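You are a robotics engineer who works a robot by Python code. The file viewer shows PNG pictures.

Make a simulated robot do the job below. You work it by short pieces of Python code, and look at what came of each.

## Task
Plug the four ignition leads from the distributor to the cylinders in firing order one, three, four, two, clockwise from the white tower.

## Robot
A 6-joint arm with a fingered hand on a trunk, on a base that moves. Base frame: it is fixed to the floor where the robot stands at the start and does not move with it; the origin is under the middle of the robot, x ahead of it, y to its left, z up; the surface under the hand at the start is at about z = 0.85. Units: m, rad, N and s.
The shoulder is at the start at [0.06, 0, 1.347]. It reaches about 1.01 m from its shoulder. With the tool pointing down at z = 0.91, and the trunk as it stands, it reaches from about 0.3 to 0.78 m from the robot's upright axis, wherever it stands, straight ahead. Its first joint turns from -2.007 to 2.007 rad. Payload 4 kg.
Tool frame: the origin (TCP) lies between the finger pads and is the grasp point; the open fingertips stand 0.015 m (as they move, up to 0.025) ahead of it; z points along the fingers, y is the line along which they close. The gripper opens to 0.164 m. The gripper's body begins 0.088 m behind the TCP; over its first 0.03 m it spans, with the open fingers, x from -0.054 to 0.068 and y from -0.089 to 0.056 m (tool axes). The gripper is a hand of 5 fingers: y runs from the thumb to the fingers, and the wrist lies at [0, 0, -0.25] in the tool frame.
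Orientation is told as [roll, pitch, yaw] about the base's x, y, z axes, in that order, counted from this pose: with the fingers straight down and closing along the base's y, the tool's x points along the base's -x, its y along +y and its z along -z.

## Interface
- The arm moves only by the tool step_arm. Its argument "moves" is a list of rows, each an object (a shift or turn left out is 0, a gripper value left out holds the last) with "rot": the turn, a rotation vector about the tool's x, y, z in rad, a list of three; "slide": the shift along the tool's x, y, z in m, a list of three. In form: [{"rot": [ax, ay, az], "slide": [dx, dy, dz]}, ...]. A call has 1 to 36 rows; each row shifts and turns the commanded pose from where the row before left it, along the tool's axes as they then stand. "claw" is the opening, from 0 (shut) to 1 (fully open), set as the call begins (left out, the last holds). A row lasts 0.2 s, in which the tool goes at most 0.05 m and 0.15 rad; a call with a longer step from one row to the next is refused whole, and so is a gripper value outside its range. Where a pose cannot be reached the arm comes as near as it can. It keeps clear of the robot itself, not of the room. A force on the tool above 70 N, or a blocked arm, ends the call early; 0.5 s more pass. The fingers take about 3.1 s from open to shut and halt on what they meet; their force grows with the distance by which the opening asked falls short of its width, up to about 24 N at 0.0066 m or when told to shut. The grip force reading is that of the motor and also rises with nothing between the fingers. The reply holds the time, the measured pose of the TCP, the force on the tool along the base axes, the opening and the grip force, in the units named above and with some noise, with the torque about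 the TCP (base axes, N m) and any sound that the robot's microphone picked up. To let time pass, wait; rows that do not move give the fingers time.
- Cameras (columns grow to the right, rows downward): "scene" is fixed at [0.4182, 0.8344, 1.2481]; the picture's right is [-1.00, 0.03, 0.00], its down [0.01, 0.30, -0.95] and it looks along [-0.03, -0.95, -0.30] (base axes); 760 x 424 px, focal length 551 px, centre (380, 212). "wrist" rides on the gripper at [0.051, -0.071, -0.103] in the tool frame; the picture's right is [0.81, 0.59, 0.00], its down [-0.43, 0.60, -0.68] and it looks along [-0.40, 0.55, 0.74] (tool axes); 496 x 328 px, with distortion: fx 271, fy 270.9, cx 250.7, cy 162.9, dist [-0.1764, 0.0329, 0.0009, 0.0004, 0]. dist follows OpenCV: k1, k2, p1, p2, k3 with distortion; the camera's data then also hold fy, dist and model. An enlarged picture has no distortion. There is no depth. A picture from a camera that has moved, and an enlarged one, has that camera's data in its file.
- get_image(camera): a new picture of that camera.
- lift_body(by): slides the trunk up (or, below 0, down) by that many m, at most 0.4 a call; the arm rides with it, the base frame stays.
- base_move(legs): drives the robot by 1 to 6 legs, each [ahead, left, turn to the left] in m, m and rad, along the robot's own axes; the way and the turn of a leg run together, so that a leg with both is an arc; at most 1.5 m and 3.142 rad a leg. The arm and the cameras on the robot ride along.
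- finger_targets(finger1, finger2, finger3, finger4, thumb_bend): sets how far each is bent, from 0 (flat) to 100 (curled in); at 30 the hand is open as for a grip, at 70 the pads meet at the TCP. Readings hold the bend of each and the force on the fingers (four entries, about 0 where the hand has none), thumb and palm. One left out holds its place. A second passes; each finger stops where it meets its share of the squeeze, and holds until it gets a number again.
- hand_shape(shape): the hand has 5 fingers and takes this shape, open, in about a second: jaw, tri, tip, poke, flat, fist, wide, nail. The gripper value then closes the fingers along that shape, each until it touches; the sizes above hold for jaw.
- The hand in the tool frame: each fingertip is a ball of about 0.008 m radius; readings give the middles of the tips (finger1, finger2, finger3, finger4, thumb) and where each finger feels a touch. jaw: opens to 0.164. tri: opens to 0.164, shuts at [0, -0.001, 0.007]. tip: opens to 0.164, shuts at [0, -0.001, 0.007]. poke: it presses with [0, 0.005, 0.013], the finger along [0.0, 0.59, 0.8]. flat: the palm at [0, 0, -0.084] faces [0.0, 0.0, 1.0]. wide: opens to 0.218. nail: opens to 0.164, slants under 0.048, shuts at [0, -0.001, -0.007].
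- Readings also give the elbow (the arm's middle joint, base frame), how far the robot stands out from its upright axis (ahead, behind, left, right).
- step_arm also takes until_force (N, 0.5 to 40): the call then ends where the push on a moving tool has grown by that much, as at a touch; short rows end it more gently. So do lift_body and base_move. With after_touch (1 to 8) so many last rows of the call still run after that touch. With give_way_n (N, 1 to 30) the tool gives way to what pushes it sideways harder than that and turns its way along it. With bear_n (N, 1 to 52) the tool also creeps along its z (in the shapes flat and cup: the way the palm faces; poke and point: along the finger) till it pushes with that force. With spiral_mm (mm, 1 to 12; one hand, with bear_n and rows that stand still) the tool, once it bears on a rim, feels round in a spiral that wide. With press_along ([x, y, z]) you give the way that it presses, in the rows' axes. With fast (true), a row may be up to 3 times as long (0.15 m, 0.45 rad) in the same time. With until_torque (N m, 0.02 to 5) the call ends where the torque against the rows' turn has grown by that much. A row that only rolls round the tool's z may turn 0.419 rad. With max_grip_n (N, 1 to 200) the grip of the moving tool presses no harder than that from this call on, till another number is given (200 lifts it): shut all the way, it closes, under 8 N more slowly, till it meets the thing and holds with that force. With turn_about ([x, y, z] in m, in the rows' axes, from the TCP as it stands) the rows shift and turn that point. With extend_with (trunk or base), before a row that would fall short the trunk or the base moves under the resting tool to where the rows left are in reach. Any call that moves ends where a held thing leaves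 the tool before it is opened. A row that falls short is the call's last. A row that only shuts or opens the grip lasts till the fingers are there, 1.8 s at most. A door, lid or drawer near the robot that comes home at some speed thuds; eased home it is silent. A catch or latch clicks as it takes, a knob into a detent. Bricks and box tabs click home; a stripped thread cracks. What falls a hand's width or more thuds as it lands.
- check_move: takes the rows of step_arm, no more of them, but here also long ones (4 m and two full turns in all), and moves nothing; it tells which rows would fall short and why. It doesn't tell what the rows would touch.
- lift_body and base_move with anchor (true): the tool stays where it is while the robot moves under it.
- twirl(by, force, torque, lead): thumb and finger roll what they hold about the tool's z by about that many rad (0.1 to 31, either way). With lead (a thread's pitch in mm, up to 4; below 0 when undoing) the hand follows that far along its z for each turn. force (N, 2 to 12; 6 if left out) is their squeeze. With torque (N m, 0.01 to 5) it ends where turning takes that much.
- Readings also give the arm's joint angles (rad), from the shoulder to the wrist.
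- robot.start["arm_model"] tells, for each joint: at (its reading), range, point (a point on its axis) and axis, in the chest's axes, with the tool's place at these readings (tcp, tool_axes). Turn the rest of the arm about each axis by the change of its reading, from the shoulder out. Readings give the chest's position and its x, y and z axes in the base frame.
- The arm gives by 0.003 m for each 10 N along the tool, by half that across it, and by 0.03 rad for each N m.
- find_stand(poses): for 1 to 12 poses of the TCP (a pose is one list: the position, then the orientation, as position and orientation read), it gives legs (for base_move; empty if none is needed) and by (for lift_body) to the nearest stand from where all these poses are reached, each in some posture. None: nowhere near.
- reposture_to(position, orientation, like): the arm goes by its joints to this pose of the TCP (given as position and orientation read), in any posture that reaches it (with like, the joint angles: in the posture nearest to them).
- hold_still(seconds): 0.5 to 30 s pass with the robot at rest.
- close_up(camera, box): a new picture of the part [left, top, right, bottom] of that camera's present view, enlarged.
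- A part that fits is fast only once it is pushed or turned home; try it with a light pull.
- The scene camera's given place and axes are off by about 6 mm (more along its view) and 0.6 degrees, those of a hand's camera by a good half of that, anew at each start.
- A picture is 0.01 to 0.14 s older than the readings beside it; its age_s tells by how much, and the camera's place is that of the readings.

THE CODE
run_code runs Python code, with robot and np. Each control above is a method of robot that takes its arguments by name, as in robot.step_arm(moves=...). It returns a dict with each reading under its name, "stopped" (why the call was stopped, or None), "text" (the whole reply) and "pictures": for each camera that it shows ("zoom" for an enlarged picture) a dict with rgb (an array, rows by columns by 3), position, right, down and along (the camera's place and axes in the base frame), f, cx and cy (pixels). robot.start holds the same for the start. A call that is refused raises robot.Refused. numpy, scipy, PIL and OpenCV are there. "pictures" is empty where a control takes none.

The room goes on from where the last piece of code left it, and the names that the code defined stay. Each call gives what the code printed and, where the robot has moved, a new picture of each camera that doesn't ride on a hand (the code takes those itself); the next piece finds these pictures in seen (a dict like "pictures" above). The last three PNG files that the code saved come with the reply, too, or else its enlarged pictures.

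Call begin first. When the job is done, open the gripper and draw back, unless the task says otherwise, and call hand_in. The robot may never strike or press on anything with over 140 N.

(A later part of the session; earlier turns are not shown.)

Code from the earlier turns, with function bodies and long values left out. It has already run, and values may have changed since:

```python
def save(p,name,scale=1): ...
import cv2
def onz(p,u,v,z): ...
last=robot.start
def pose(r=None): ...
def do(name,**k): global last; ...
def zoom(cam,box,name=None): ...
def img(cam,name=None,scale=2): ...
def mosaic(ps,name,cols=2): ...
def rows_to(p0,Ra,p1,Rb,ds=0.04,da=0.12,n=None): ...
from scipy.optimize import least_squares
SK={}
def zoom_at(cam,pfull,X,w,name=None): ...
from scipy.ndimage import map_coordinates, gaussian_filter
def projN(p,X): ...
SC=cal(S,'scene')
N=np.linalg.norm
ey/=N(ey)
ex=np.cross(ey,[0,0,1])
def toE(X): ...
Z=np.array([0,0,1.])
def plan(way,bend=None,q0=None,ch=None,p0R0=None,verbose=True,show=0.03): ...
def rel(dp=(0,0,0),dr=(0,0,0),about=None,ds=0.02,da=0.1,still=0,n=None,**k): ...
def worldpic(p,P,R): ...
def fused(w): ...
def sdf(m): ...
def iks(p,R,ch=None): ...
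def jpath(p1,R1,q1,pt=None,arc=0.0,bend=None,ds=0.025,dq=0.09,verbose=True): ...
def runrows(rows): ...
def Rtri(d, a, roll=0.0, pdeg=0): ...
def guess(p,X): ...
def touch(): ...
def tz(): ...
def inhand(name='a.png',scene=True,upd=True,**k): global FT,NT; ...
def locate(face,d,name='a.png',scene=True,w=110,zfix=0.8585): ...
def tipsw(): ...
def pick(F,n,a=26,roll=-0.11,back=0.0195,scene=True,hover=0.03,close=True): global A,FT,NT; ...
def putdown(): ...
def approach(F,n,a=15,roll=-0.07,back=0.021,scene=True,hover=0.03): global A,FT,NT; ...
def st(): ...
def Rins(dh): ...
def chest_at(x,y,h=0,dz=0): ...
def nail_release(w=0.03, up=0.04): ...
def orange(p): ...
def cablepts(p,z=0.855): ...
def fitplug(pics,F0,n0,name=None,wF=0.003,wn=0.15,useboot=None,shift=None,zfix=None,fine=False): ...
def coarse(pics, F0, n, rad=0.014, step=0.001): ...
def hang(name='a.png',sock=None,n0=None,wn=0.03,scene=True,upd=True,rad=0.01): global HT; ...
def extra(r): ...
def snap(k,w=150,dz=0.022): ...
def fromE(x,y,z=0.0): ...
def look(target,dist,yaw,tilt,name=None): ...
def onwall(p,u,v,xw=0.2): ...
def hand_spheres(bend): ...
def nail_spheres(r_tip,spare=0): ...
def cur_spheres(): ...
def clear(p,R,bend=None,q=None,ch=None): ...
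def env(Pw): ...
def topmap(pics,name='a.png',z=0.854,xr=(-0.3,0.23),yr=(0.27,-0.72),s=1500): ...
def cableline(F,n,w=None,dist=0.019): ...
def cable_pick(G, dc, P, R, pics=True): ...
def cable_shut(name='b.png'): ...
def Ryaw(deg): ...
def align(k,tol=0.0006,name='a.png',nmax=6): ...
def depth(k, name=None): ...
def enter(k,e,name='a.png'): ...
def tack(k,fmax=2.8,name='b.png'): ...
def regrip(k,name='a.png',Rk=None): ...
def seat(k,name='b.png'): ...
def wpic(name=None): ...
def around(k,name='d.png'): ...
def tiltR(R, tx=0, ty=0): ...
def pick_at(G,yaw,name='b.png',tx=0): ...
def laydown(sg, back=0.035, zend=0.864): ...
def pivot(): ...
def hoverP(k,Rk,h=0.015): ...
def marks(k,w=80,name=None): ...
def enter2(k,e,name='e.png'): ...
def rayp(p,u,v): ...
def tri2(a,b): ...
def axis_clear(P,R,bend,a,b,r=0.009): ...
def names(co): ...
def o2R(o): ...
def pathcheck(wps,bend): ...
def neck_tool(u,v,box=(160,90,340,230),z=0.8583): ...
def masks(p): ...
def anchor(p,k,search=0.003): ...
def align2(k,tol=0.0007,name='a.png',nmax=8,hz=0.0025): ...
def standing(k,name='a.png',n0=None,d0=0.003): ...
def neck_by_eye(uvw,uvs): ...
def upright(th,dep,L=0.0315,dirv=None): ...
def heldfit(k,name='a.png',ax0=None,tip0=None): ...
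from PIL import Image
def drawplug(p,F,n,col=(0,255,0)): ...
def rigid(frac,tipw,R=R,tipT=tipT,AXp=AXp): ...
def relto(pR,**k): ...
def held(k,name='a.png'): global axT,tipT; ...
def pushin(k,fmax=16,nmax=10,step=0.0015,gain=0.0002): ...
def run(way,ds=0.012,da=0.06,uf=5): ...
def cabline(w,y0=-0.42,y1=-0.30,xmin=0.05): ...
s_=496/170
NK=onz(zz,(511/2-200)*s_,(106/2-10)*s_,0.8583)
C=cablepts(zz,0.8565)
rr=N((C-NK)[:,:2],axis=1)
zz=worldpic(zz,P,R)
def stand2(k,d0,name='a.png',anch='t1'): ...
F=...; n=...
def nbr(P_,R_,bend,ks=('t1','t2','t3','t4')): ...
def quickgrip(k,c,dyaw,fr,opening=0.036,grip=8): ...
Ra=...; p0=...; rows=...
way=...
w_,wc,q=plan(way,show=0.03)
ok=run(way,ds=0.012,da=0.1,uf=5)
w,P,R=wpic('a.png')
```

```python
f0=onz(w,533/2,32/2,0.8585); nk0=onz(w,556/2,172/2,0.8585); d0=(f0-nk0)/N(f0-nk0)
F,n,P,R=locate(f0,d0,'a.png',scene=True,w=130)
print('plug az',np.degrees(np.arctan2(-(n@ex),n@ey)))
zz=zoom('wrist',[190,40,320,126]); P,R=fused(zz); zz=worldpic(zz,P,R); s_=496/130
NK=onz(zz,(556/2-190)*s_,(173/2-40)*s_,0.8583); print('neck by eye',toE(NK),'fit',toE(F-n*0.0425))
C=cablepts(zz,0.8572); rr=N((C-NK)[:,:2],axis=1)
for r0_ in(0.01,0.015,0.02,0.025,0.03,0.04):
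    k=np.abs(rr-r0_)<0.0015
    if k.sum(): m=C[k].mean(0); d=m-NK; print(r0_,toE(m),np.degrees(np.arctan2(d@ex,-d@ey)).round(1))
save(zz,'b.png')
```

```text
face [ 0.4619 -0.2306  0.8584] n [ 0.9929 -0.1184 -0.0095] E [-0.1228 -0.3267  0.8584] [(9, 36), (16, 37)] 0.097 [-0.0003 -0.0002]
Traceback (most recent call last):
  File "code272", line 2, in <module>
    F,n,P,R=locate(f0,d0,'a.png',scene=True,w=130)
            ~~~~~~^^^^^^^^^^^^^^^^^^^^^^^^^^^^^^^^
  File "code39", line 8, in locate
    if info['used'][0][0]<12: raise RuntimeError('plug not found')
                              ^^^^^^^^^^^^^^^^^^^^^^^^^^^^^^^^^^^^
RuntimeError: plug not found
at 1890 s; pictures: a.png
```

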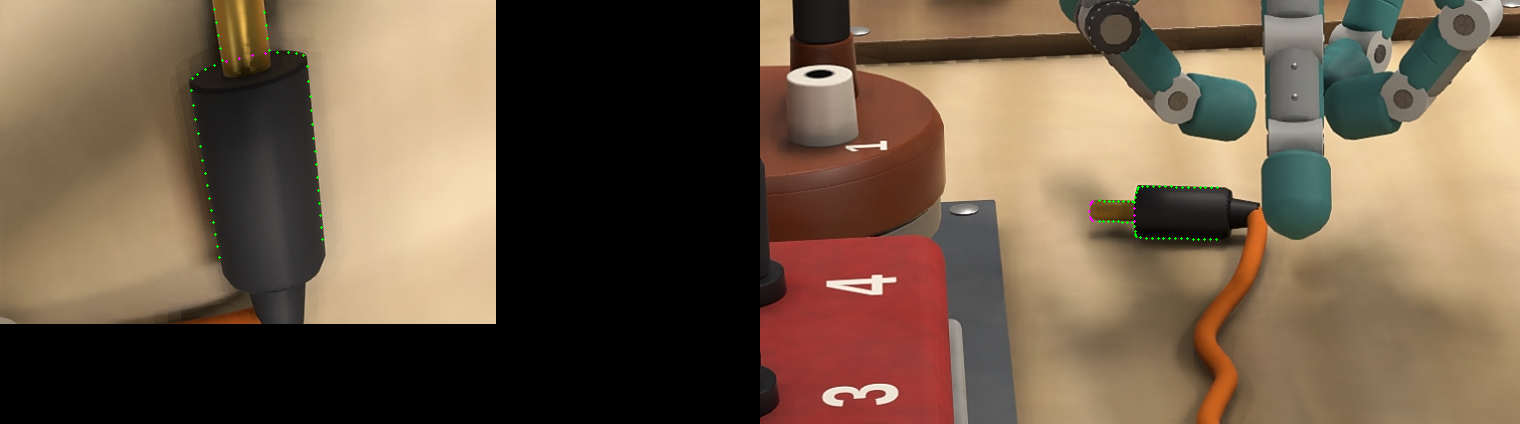

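```python
F=np.array([0.4619,-0.2306,0.8584]); n=np.array([0.9929,-0.1184,0])
zz=zoom('wrist',[190,40,320,126]); P,R=fused(zz); zz=worldpic(zz,P,R); s_=496/130
NK=onz(zz,(556/2-190)*s_,(173/2-40)*s_,0.8583); print('neck by eye',toE(NK),'fit',toE(F-n*0.0425))
C=cablepts(zz,0.8572); rr=N((C-NK)[:,:2],axis=1)
for r0_ in(0.01,0.015,0.02,0.025,0.03,0.04):
    k=np.abs(rr-r0_)<0.0015
    if k.sum(): m=C[k].mean(0); d=m-NK; print(r0_,toE(m),np.degrees(np.arctan2(d@ex,-d@ey)).round(1))
save(zz,'b.png')
```

```text
neck by eye [-0.1635 -0.3189  0.8583] fit [-0.1642 -0.3171  0.8584]
0.01 [-0.1616 -0.3093  0.8572] 169.1
0.015 [-0.1606 -0.3043  0.8572] 169.0
0.02 [-0.1595 -0.2994  0.8572] 168.3
0.025 [-0.1581 -0.2945  0.8572] 167.6
0.03 [-0.1568 -0.2897  0.8572] 167.0
0.04 [-0.1537 -0.2802  0.8572] 165.8
at 1890 s; pictures: b.png
```

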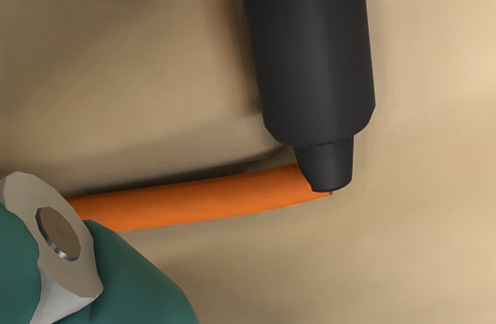

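```python
r=do('step_arm',moves=[{}]*3,claw=0.029/0.164); r=do('step_arm',moves=[{}]*3,claw=0.024/0.164); print(r['gripper_width'],r['bend'])
G=fromE(-0.1595,-0.2985,0.8565)
pick_at(G,-178,tx=0); print(last['joint angles'])
```

```text
0.0242 [0.0, 70.0, 70.0, 0.0, 58.0]
[ 0.421 -0.207  0.875] q [0.01 0.22 2.31 0.   0.61 2.98] margin 0.02 err 0.0 min|q6| 0.61 {}
[ 0.421 -0.207  0.857] q [0.01 0.26 2.32 0.   0.56 2.98] margin 0.02 err 0.0 min|q6| 0.56 {'table': (0.0055, 'f2.tip')}
Traceback (most recent call last):
  File "code274", line 3, in <module>
    pick_at(G,-178,tx=0); print(last['joint angles'])
    ~~~~~~~^^^^^^^^^^^^^
  File "code138", line 5, in pick_at
    assert wc>0.002 and w_>0.03
           ^^^^^^^^^^^^^^^^^^^^
AssertionError
at 1892 s; pictures: scene
```

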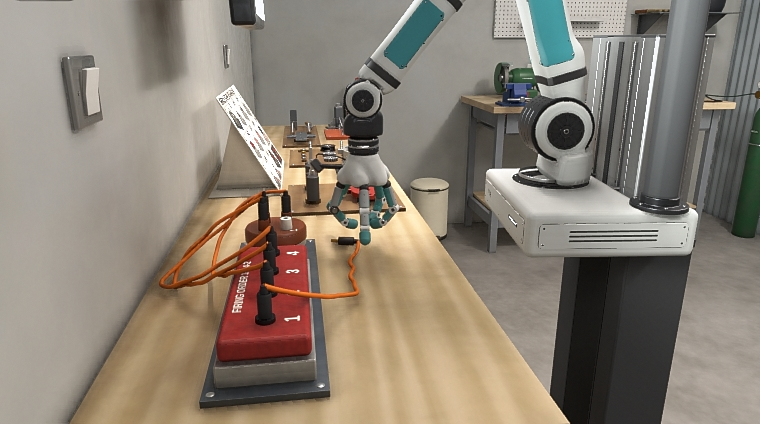

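```python
r=do('base_move',legs=[[0,0.11,0]],anchor=True); print(r['stopped'],r['robot x, y, heading'],r['joint angles'],extra(r))
do('hold_still',seconds=1.0)
w,P,R=wpic('a.png'); print(toE(P))
zz=zoom('wrist',[190,40,320,126]); P,R=fused(zz); zz=worldpic(zz,P,R)
im=np.ascontiguousarray(np.asarray(zz['rgb']).astype(np.uint8))
for X in (G*[1,1,0]+Z*0.8572,NK):
    uv=projN(zz,X); cv2.drawMarker(im,(int(uv[0]),int(uv[1])),(0,255,0),cv2.MARKER_CROSS,10,1)
Image.fromarray(im).save('b.png')
```

```text
None [-0.0185, -0.0914, -0.0] [0.3, 0.169, 0.0, 2.286, 0.007, 0.684, 2.508] ['stops so far: 1']
[-0.1705 -0.2982  0.9007]
at 1896 s; pictures: scene, a.png, b.png
```

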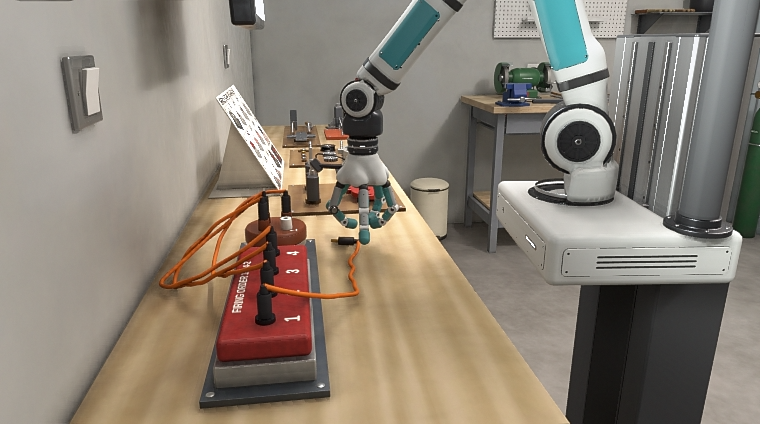

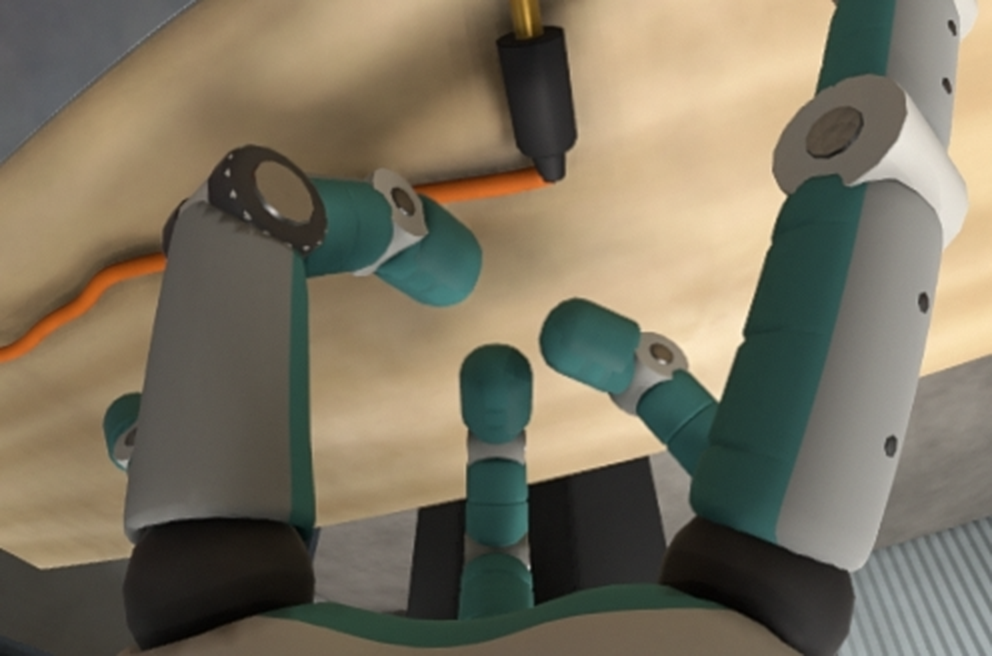

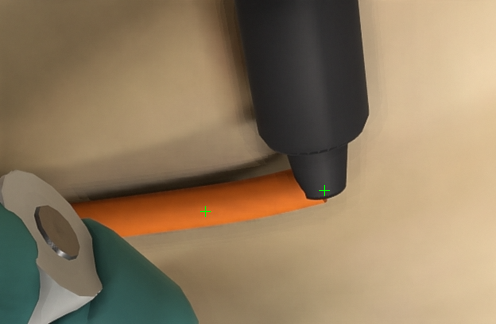

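```python
G=fromE(-0.160,-0.2985,0.8565)
pick_at(G,-186,tx=0); print(last['joint angles'])
```

```text
[ 0.42  -0.207  0.875] q [0.29 0.25 2.26 0.   0.63 2.84] margin 0.16 err 0.0 min|q6| 0.63 {}
[ 0.42  -0.207  0.857] q [0.29 0.3  2.27 0.   0.58 2.84] margin 0.16 err 0.0 min|q6| 0.58 {'table': (0.0055, 'f2.tip')}
F [-0.03, 0.32, 0.44] bend [0.0, 70.0, 70.0, 0.0, 58.0] ff [0.0, 0.1, 0.2, 0.1, 0.0, 0.2] tips [[0.0121, 0.0155, -0.0073], [-0.0122, 0.0163, -0.0068], [0.0005, -0.0203, -0.0076]]
[]
z 0.8509871249093852 off [ 0.0013  0.0003 -0.002 ]
[0.295, 0.305, 0.0, 2.272, 0.002, 0.562, 2.838]
at 1902 s; pictures: scene, b.png
```

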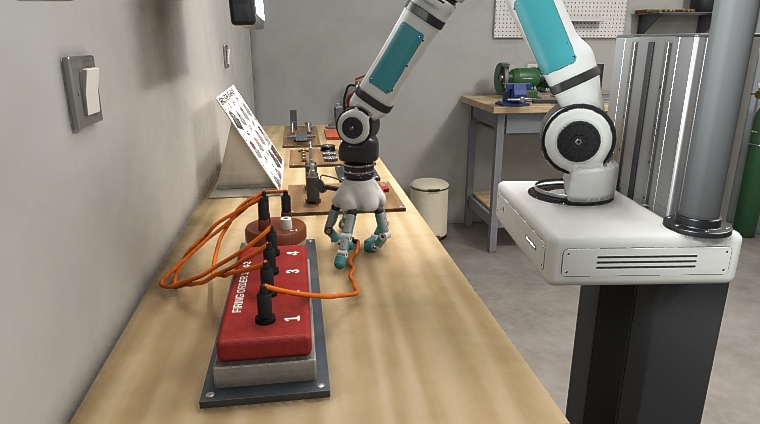

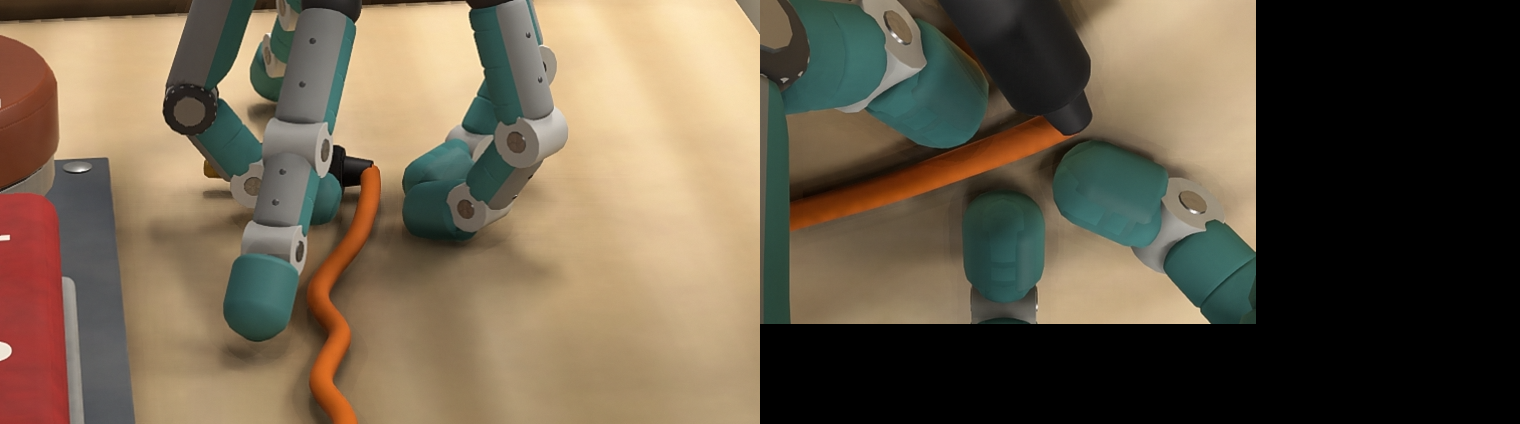

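```python
X,P,R=neck_tool(1070-760,126); print(X)
if X[0]<0.0195: rel(-R[:,0]*(0.0205-X[0])-R[:,1]*0.001+Z*0.0005,ds=0.001,still=2); st()
cable_shut(); print(last['gripper_width'])
```

```text
[ 0.0176 -0.002  -0.0073]
F [0.06, -0.33, 0.08] bend [0.0, 70.0, 70.0, 0.0, 58.0] ff [0.0, 0.0, 0.1, 0.0, 0.0, 0.0] tips [[0.0121, 0.0155, -0.0073], [-0.0122, 0.0163, -0.0068], [0.0005, -0.0203, -0.0076]]
[]
F [0.32, 0.17, 5.57] bend [12.0, 74.0, 74.0, 12.0, 64.0] ff [2.9, 0.1, 0.1, 2.9, 0.0, 0.1] tips [[0.0061, 0.0076, -0.0073], [-0.0068, 0.0076, -0.0054], [0.0004, -0.0093, -0.0064]]
['touch: [[0.1049, -0.034, 0.0035], -, -, [-0.1054, -0.0342, 0.003], -]']
z 0.8531800842140962 grip 17.8 0.0001
F [0.18, 0.07, -0.18] bend [18.0, 74.0, 74.0, 17.0, 64.0] ff [0.1, 0.0, 0.0, 0.0, 0.0, 0.1] tips [[0.0061, 0.0076, -0.0073], [-0.0068, 0.0076, -0.0054], [0.0004, -0.0093, -0.0064]]
[]
grip 18.2 0.0
0.0
at 1909 s; pictures: scene, b.png
```

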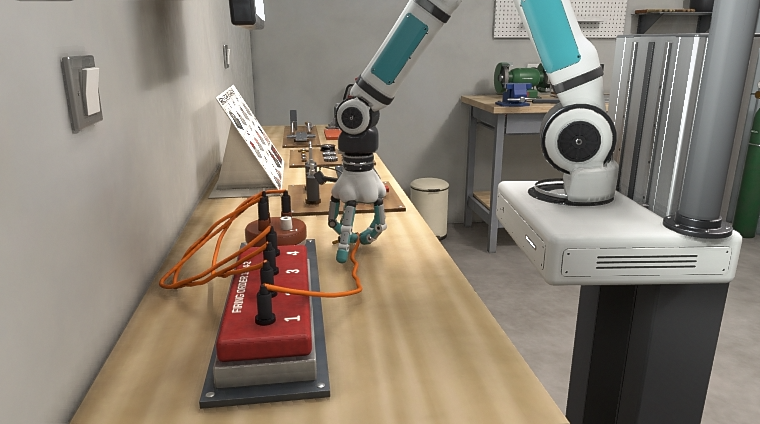

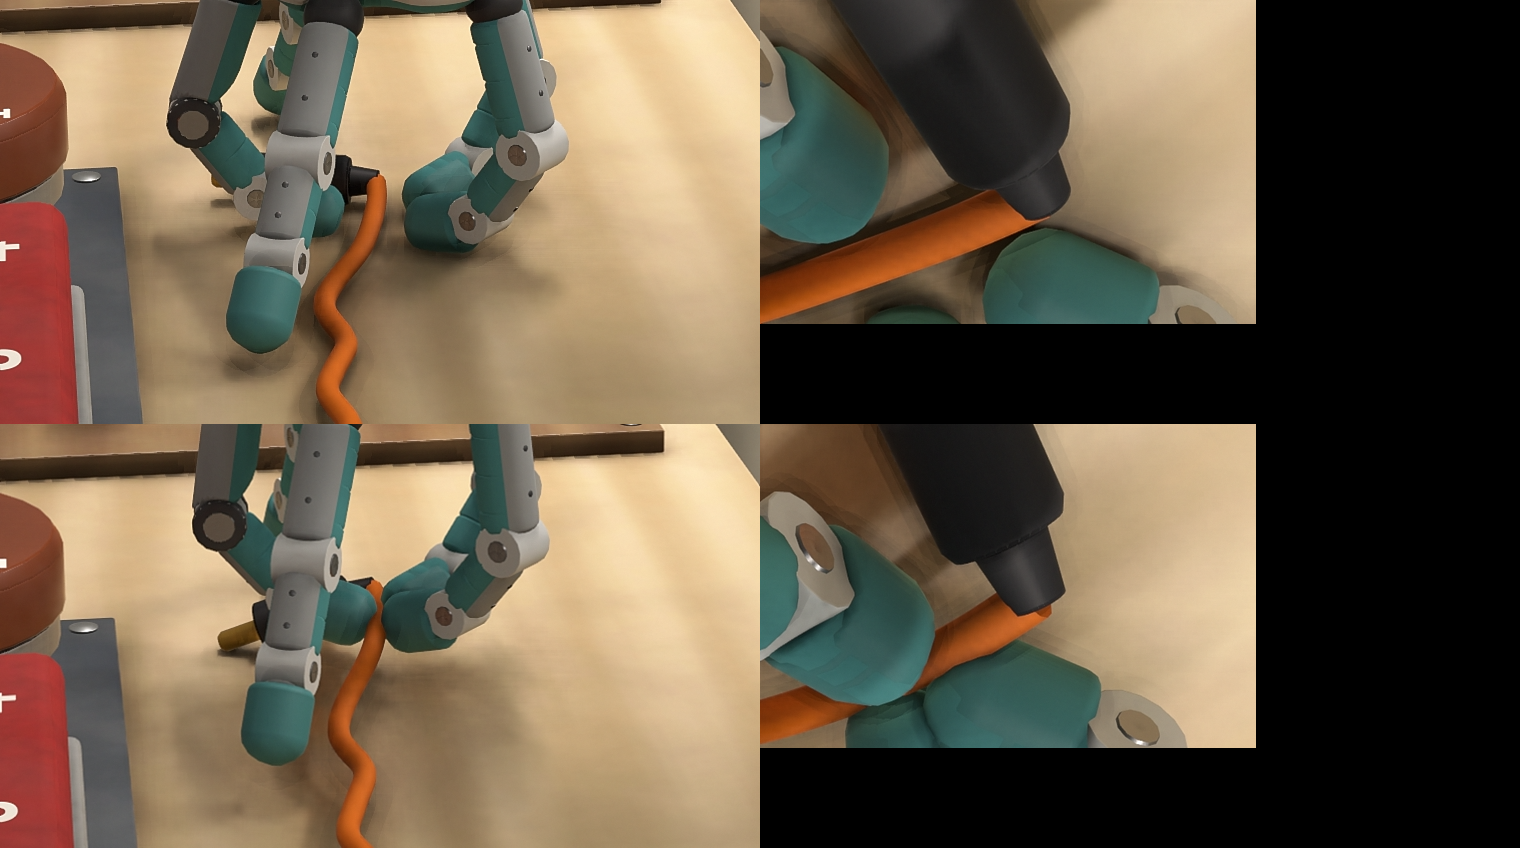

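```python
PV=np.array([0.0215,-0.002,-0.006])
ok=run([(fromE(-0.155,-0.29,0.915),Ryaw(-180))],ds=0.004,da=0.04,uf=2.5); do('hold_still',seconds=3)
mosaic([zoom('wrist',[205,55,335,180]),zoom_at('scene',SC,pose()[0]-Z*0.02,126)],'b.png',2)
Rk=tiltR(Ryaw(-153),6,5)
way=[(fromE(-0.135,-0.265,0.96),Ryaw(-172)),(fromE(-0.11,-0.245,1.005),tiltR(Ryaw(-165),3,3)),(fromE(-0.07,-0.232,1.010),tiltR(Ryaw(-156),6,5)),(hoverP('t1',Rk,0.012),Rk),(hoverP('t1',Rk,-0.010),Rk)]
w_,wc,q=plan(way,show=0.03); print(toE(way[-2][0]))
```

```text
[ 0.443 -0.171  0.96 ] q [0.19 0.11 2.18 0.   0.86 2.7 ] margin 0.27 err 0.0 min|q6| 0.78 {}
[ 0.466 -0.148  1.005] q [ 0.1   0.04  2.12 -0.05  0.91  2.69] margin 0.3 err 0.0 min|q6| 0.88 {}
[ 0.504 -0.131  1.01 ] q [ 0.04  0.1   2.05 -0.09  0.88  2.62] margin 0.34 err 0.0 min|q6| 0.88 {'plug_t2': (0.0281, 'f1.tip')}
[ 0.542 -0.124  1.   ] q [ 0.02  0.21  1.94 -0.09  0.88  2.59] margin 0.4 err 0.0 min|q6| 0.88 {'plug_t4': (0.0192, 'f1.tip')}
[ 0.542 -0.124  0.978] q [ 0.02  0.24  1.96 -0.1   0.83  2.59] margin 0.41 err 0.0 min|q6| 0.83 {'plug_t3': (0.0271, 'f5.1'), 'plug_t4': (0.0061, 'f1.2'), 'plug_t2': (0.0261, 'f2.1')}
[-0.0311 -0.2296  1.0005]
at 1915 s; pictures: scene, b.png
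```

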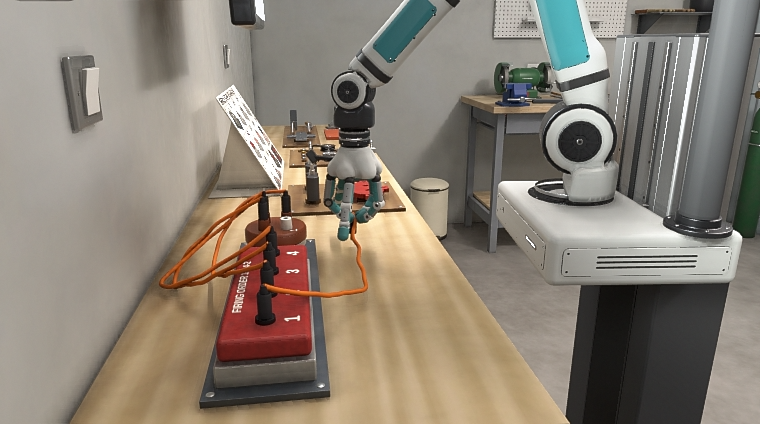

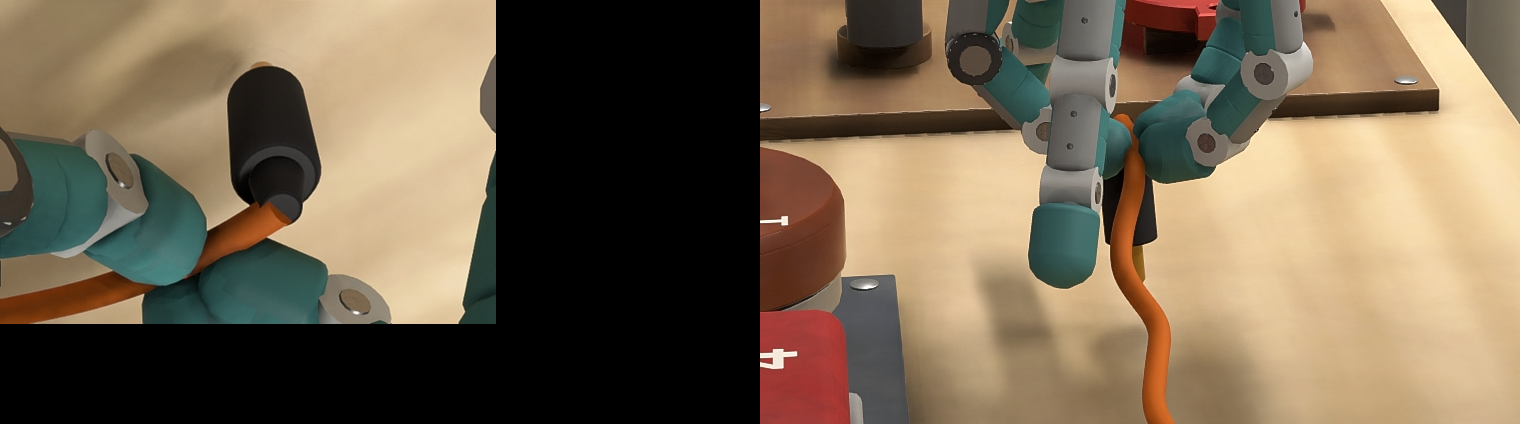

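```python
ok=run(way[:3],ds=0.005,da=0.04,uf=2.5); do('hold_still',seconds=3); print(last['mean force'])
P,R=pose(); HT=PV+R.T@(-Z)*0.0425
h=hang('a.png',None,wn=0.03); PV=pivot(); print('PV',PV)
zoom('scene',[210,130,400,320],'c.png'); img('wrist','b.png')
```

```text
[-0.06, -0.12, -0.28]
face [ 0.517  -0.1459  0.9772] n [-0.0066  0.0427 -0.9991] tool [ 0.0157 -0.0022  0.035 ] [(18, 20), (0, 40)] 0.101 [ 0.1 -0.  -0.2 -1. ] 
PV [ 0.0209 -0.0046 -0.0071]
at 1927 s; pictures: scene, a.png, c.png, b.png
```

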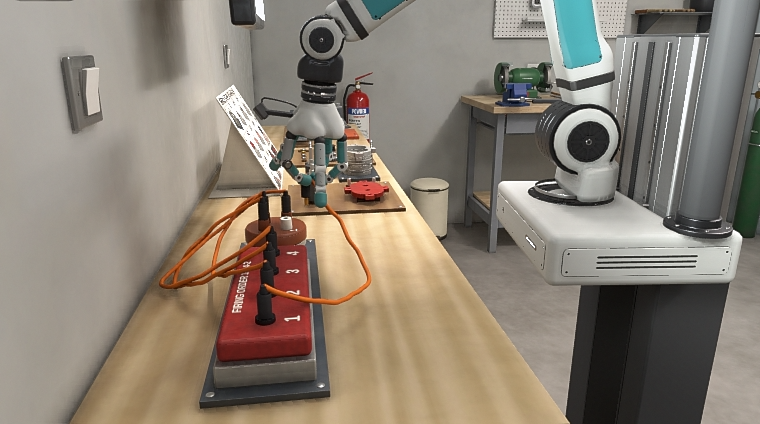

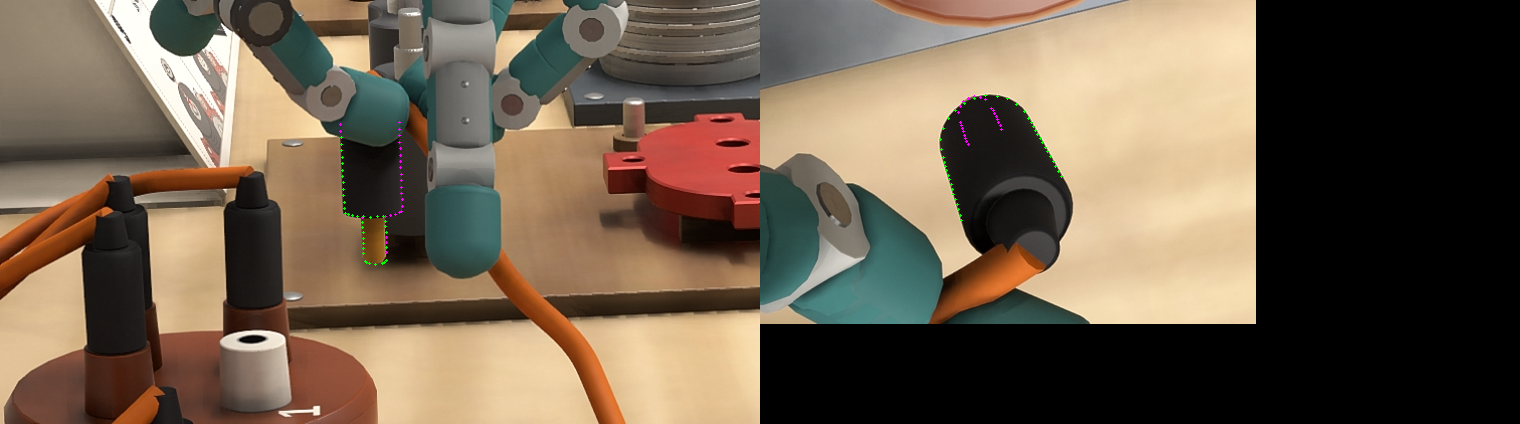

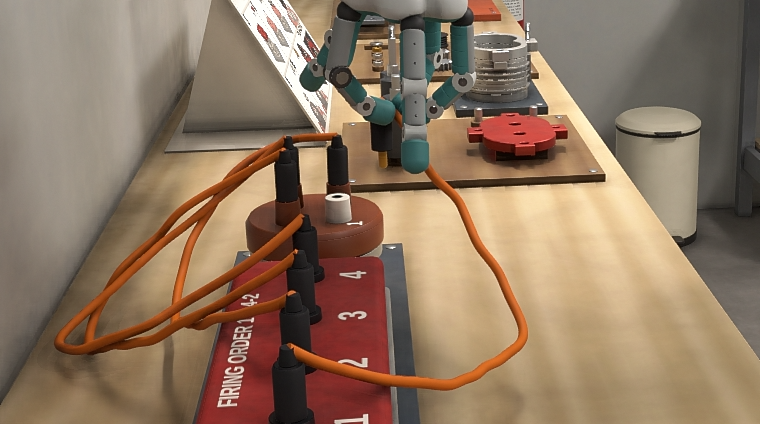

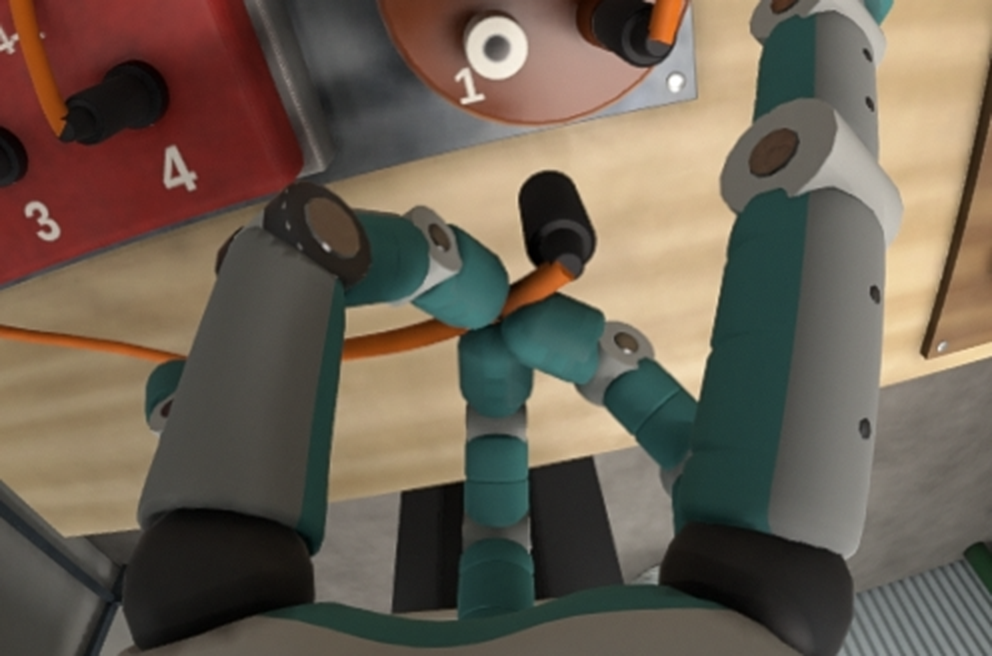

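```python
_anchor0=anchor
def anchor_white(p,draw=None):
    I=np.asarray(p['rgb']).astype(float); I=cv2.GaussianBlur(I,(0,0),0.8)
    wm=((I[...,2]>0.62*I[...,0])&(I.mean(2)>75)).astype(np.uint8); dk=((I.max(2)<70)&(I[...,0]<1.25*I[...,2]+6)).astype(np.uint8)
    dk=cv2.morphologyEx(dk,cv2.MORPH_OPEN,np.ones((7,7),np.uint8))
    sw=sdf(wm); sd=sdf(dk); c0=SK['t1']; k=p['f']/((c0-p['position'])@p['along'])
    an=np.linspace(0,2*np.pi,60,endpoint=False); U=np.cos(an)[:,None]*ex+np.sin(an)[:,None]*ey
    pts=np.r_[projN(p,c0+U*0.0098),projN(p,c0-Z*0.019+U*0.0105)]
    H=cv2.convexHull(pts.astype(np.float32))[:,0].astype(float); Q=[]
    for a,b in zip(H,np.roll(H,-1,0)):
        m=max(1,int(N(b-a)/4)); Q+=[a+(b-a)*t/m for t in range(m)]
    Q=np.array(Q); samp=lambda A,uv: map_coordinates(A,[uv[:,1],uv[:,0]],order=1,mode='nearest')
    x=np.zeros(3); Hh,Ww=wm.shape
    for th in(0.004,0.002,0.001,0.0007):
        q=Q+x[:2]; ok=(samp(sd,q)>k*0.0012)&(np.abs(samp(sw,q))<k*th)&(q[:,0]>2)&(q[:,0]<Ww-3)&(q[:,1]>2)&(q[:,1]<Hh-3)
        if ok.sum()<15: return p,None
        s=least_squares(lambda x: np.r_[(samp(sw,Q[ok]+x[:2])-x[2])/k/0.0002,x[2]/k/0.0002*3,x[:2]/k/0.003],x,loss='soft_l1'); x=s.x
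    if draw is not None:
        im=np.ascontiguousarray(np.asarray(p['rgb']).astype(np.uint8))
        for uv,o in zip(Q+x[:2],ok): cv2.circle(im,(int(round(uv[0])),int(round(uv[1]))),1,(0,255,0) if o else (255,0,255),-1)
        draw.append(im)
    e=x[:2]/k; q=dict(p); q['position']=p['position']-e[0]*p['right']-e[1]*p['down']
    return q,np.round(np.r_[e*1e3,x[2]/k*1e3,ok.sum()],2)
ok=run([(fromE(-0.048,-0.229,1.008),Rk)],ds=0.003,da=0.03,uf=2.5); do('hold_still',seconds=1.5)
w,P,R=wpic('b.png'); zw=zoom_at('wrist',w,SK['t1'],150); P,R=fused(zw); zw=worldpic(zw,P,R); dr_=[]
print(_anchor0(zw,'t1',0.003)[1],anchor_white(zw,dr_)[1]); mosaic(dr_,'a.png',1)
```

```text
[-0.02 -0.66] [ 0.04 -0.03  0.05 33.  ]
at 1931 s; pictures: scene, b.png, a.png
```

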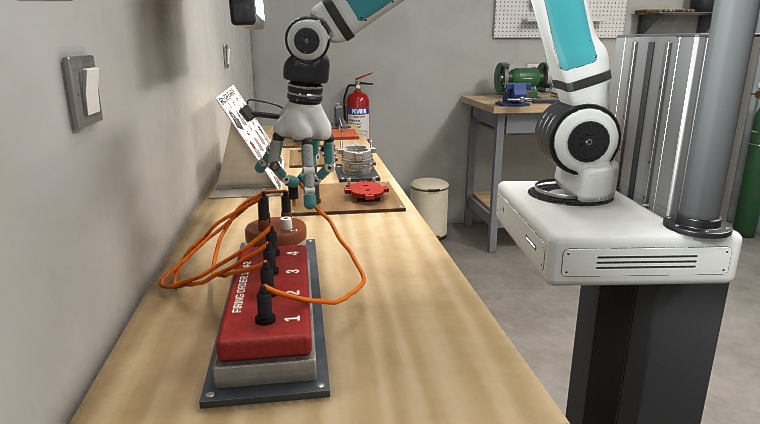

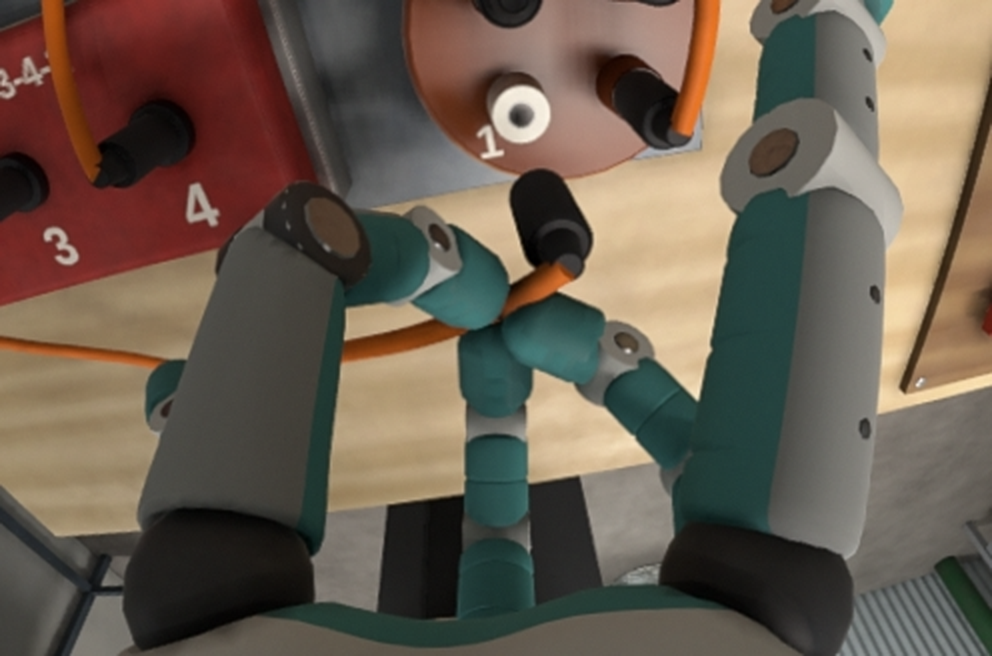

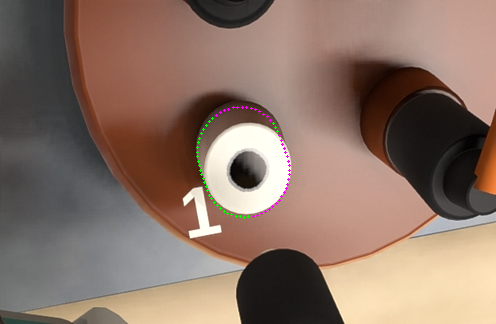

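```python
def anchor_white(p,draw=None,rt=0.0099):
    I=np.asarray(p['rgb']).astype(float); I=cv2.GaussianBlur(I,(0,0),0.8); c0=SK['t1']; k=p['f']/((c0-p['position'])@p['along']); Hh,Ww=I.shape[:2]
    B=I[...,2]; uv0=projN(p,c0); yy,xx=np.mgrid[:Hh,:Ww]; near=np.hypot(xx-uv0[0],yy-uv0[1])<k*0.012
    top=np.percentile(B[near],92); wm=(B>top*0.84).astype(np.uint8)
    dk=((I.max(2)<70)&(I[...,0]<1.25*I[...,2]+6)).astype(np.uint8); dk=cv2.morphologyEx(dk,cv2.MORPH_OPEN,np.ones((7,7),np.uint8))
    sw=sdf(wm); sd=sdf(dk)
    an=np.linspace(0,2*np.pi,72,endpoint=False); U=np.cos(an)[:,None]*ex+np.sin(an)[:,None]*ey; Q=projN(p,c0+U*rt)
    samp=lambda A,uv: map_coordinates(A,[uv[:,1],uv[:,0]],order=1,mode='nearest')
    x=np.zeros(3)
    for th in(0.0025,0.0015,0.001,0.0006):
        q=Q+x[:2]; ok=(samp(sd,q)>k*0.0012)&(np.abs(samp(sw,q))<k*th)&(q[:,0]>2)&(q[:,0]<Ww-3)&(q[:,1]>2)&(q[:,1]<Hh-3)
        if ok.sum()<15: return p,None
        s=least_squares(lambda x: np.r_[(samp(sw,Q[ok]+x[:2])-x[2])/k/0.0002,x[2]/k/0.0002*2,x[:2]/k/0.003],x,loss='soft_l1'); x=s.x
    if draw is not None:
        im=np.ascontiguousarray(np.asarray(p['rgb']).astype(np.uint8))
        for uv,o in zip(Q+x[:2],ok): cv2.circle(im,(int(round(uv[0])),int(round(uv[1]))),1,(0,255,0) if o else (255,0,255),-1)
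        draw.append(im)
    e=x[:2]/k; q=dict(p); q['position']=p['position']-e[0]*p['right']-e[1]*p['down']
    return q,np.round(np.r_[e*1e3,x[2]/k*1e3,ok.sum()],2)
dr_=[]; print(_anchor0(zw,'t1',0.003)[1],anchor_white(zw,dr_)[1]); mosaic(dr_,'a.png',1)
```

```text
[-0.02 -0.66] [ 0.42 -0.78  0.25 68.  ]
at 1931 s; pictures: a.png
```

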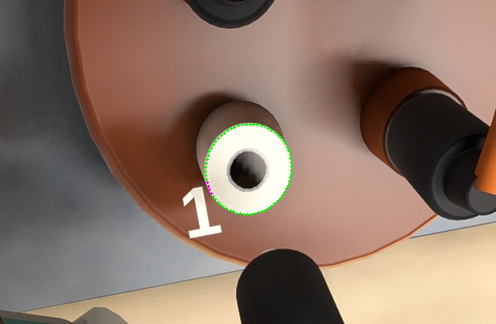

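```python
def anchor(p,k,search=0.003):
    if k=='t1' and p['rgb'].shape[1]<600: return anchor_white(p,None,0.0097)
    return _anchor0(p,k,search)
w_,wc,q=plan([(hoverP('t1',Rk,0.011),Rk)],show=0.03); assert wc>0.008
ok=run([(hoverP('t1',Rk,0.011),Rk)],ds=0.002,da=0.03,uf=2.5); do('hold_still',seconds=3)
P,R=pose(); HT=PV+R.T@(-Z)*0.0425
h=hang('a.png','t1',wn=0.02); PV=pivot(); print('PV',PV)
dr_=[]; anchor_white(h[5][0],dr_,0.0097); mosaic(dr_,'b.png',1)
```

```text
[ 0.541 -0.126  0.998] q [ 0.03  0.2   1.95 -0.09  0.88  2.58] margin 0.42 err 0.0 min|q6| 0.88 {'plug_t4': (0.0173, 'f1.tip')}
face [ 0.5536 -0.1416  0.967 ] n [-0.0151 -0.0016 -0.9999] tool [ 0.0167 -0.0005  0.0359] [(19, 25), (0, 39)] 0.147 [ 0.1 -0.  -0.1 -0.2] ('tip off mm', array([-1.6, -1.5, 12.3]), [array([-0.21, -0.79, -0.  , 35.  ]), array([-0.  , -0.03])])
PV [ 0.022  -0.003  -0.0062]
at 1939 s; pictures: scene, a.png, b.png
```

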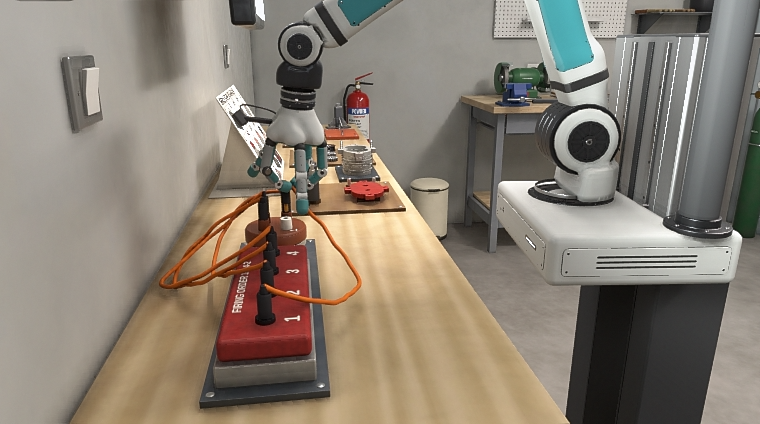

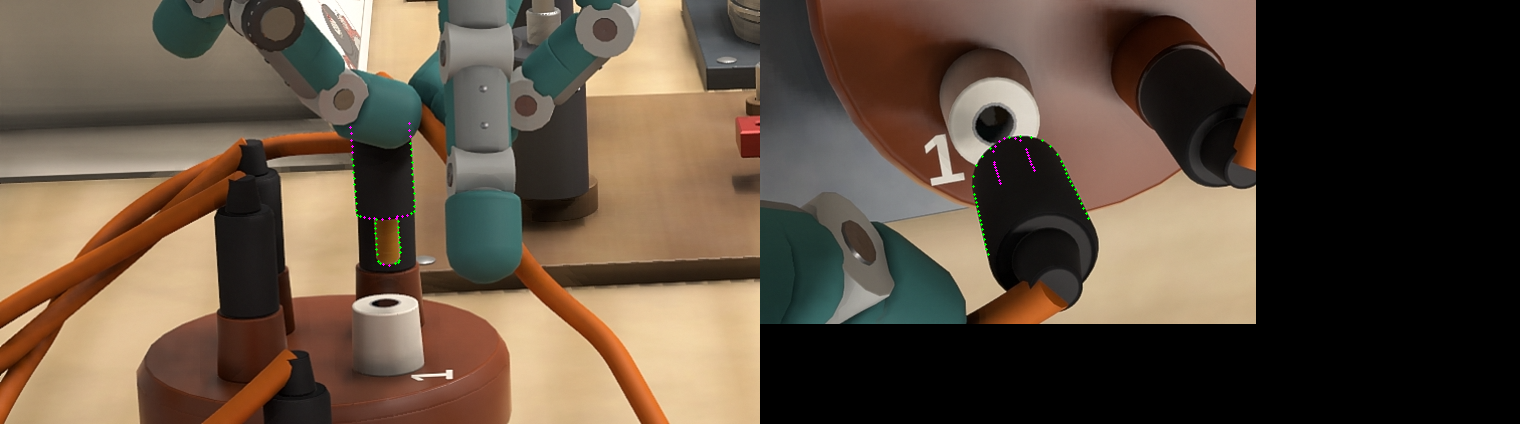

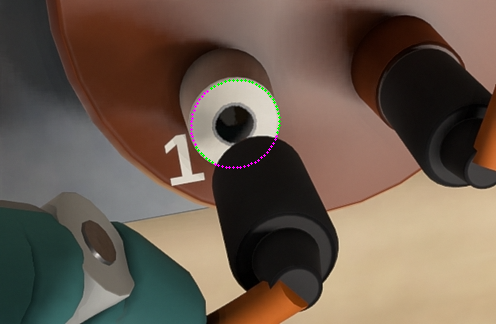

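```python
e=align2('t1'); print(np.round(e*1e3,2)); PV=pivot(); print(PV)
Image.fromarray(marks('t1')).save('c.png')
w,P,R=wpic(); zw=zoom_at('wrist',w,SK['t1']+Z*0.005,90); P,R=fused(zw); zw=worldpic(zw,P,R); dr_=[]; print(anchor_white(zw,dr_,0.0097)[1]); mosaic(dr_,'b.png',1)
```

```text
face [ 0.5536 -0.1415  0.9669] n [-0.0108  0.0019 -0.9999] tool [ 0.0166 -0.0005  0.036 ] [(19, 25), (0, 39)] 0.152 [ 0.1 -0.  -0.1 -0.2] ('tip off mm', array([-1.6, -1.4, 12.2]), [array([-0.17, -0.82,  0.  , 35.  ]), array([-0.03, -0.03])])
face [ 0.5536 -0.1415  0.9669] n [-0.0126  0.0021 -0.9999] tool [ 0.0166 -0.0005  0.036 ] [(19, 25), (0, 39)] 0.14 [ 0.  -0.  -0.  -0.1] ('tip off mm', array([-1.6, -1.4, 12.2]), [array([-0.18, -0.82,  0.  , 35.  ]), array([-0.  , -0.03])])
face [ 0.5539 -0.1409  0.957 ] n [-0.0023  0.002  -1.    ] tool [ 0.0166 -0.0017  0.0361] [(14, 27), (0, 37)] 0.129 [ 0.1 -0.1 -0.1 -0.4] ('tip off mm', array([-1.2, -0.7,  2.3]), [array([ 0.54,  0.15,  0.1 , 32.  ]), array([-0., -0.])])
face [ 0.5537 -0.1409  0.9567] n [-0.0077  0.0024 -1.    ] tool [ 0.0165 -0.0016  0.0364] [(13, 26), (0, 37)] 0.141 [ 0.  -0.  -0.1 -0.1] ('tip off mm', array([-1.4, -0.7,  2. ]), [array([ 0.53,  0.06,  0.14, 23.  ]), array([ 0.03, -0.  ])])
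face [ 0.5544 -0.1404  0.9572] n [ 0.0013  0.0068 -1.    ] tool [ 0.0165 -0.0012  0.0345] [(13, 27), (0, 37)] 0.13 [ 0.1 -0.1 -0.1 -0.7] ('tip off mm', array([-0.6, -0.2,  2.5]), [array([ 0.31, -0.25,  0.09, 33.  ]), array([-0.03, -0.  ])])
face [ 0.5546 -0.1403  0.9572] n [ 0.0072  0.0095 -0.9999] tool [ 0.0164 -0.0014  0.0345] [(12, 26), (0, 37)] 0.135 [ 0.1 -0.1 -0.1 -0.9] ('tip off mm', array([-0.3,  0. ,  2.5]), [array([ 0.33, -0.29,  0.09, 32.  ]), array([-0., -0.])])
[-0.42 -0.08  2.52]
[ 0.0217 -0.0038 -0.0076]
[ 0.4  -0.26  0.09 28.  ]
at 1950 s; pictures: scene, a.png, c.png, b.png
```

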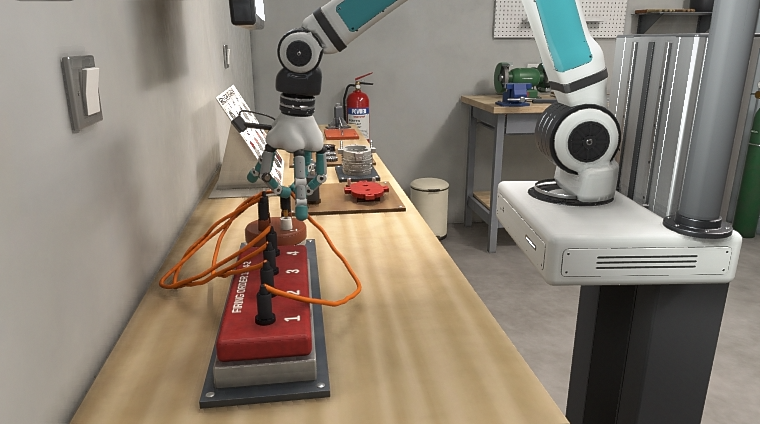

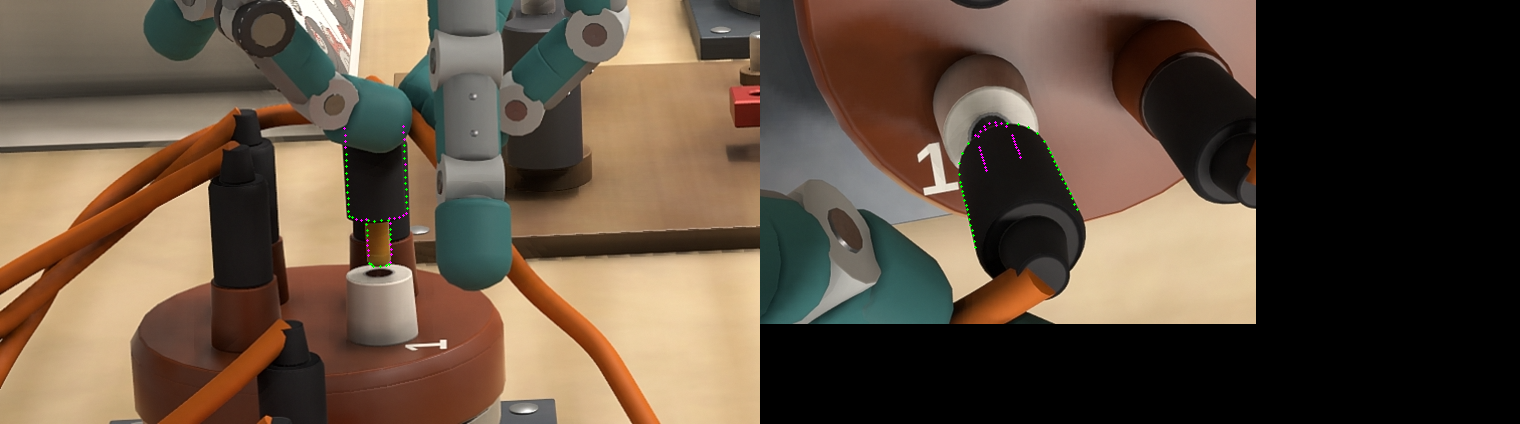

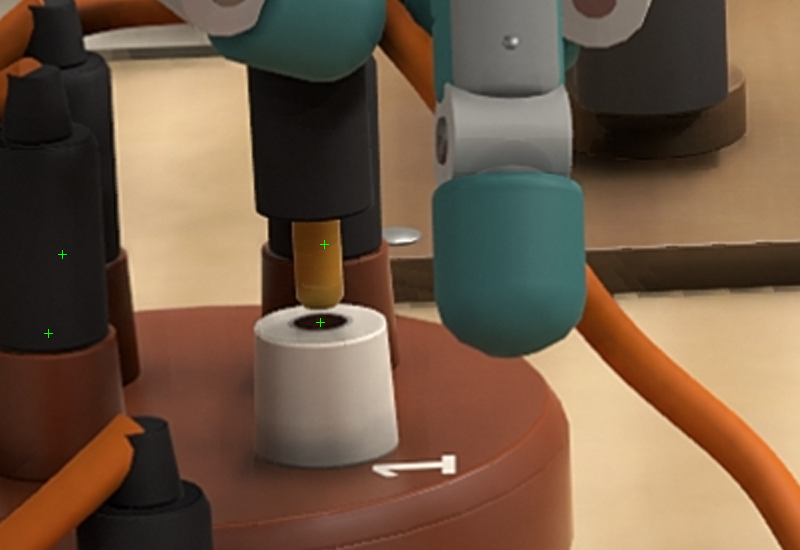

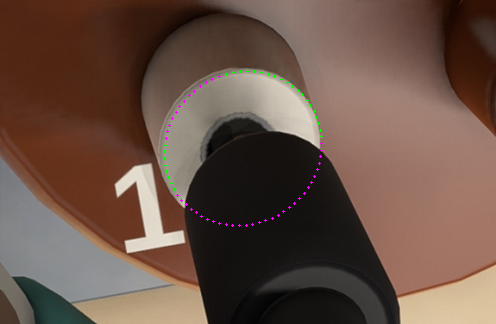

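```python
enter2('t1',e*[0,0,1])
F,n,P,R=stand2('t1',0.0042)
```

```text
[0.541, -0.1216, 0.9823] [0.06, -0.13, 0.0] ['stops so far: 1']
tip [-0.4  0.4 -3.6] neck [-0.9  0.7 55.5] lean [-0.5  0.3] neckT [ 0.0229 -0.0028 -0.0081] [(6, 33), (0, 39)] 0.13 [-0.66  0.11 -0.12 32.  ]
at 1954 s; pictures: scene, e.png, a.png
```

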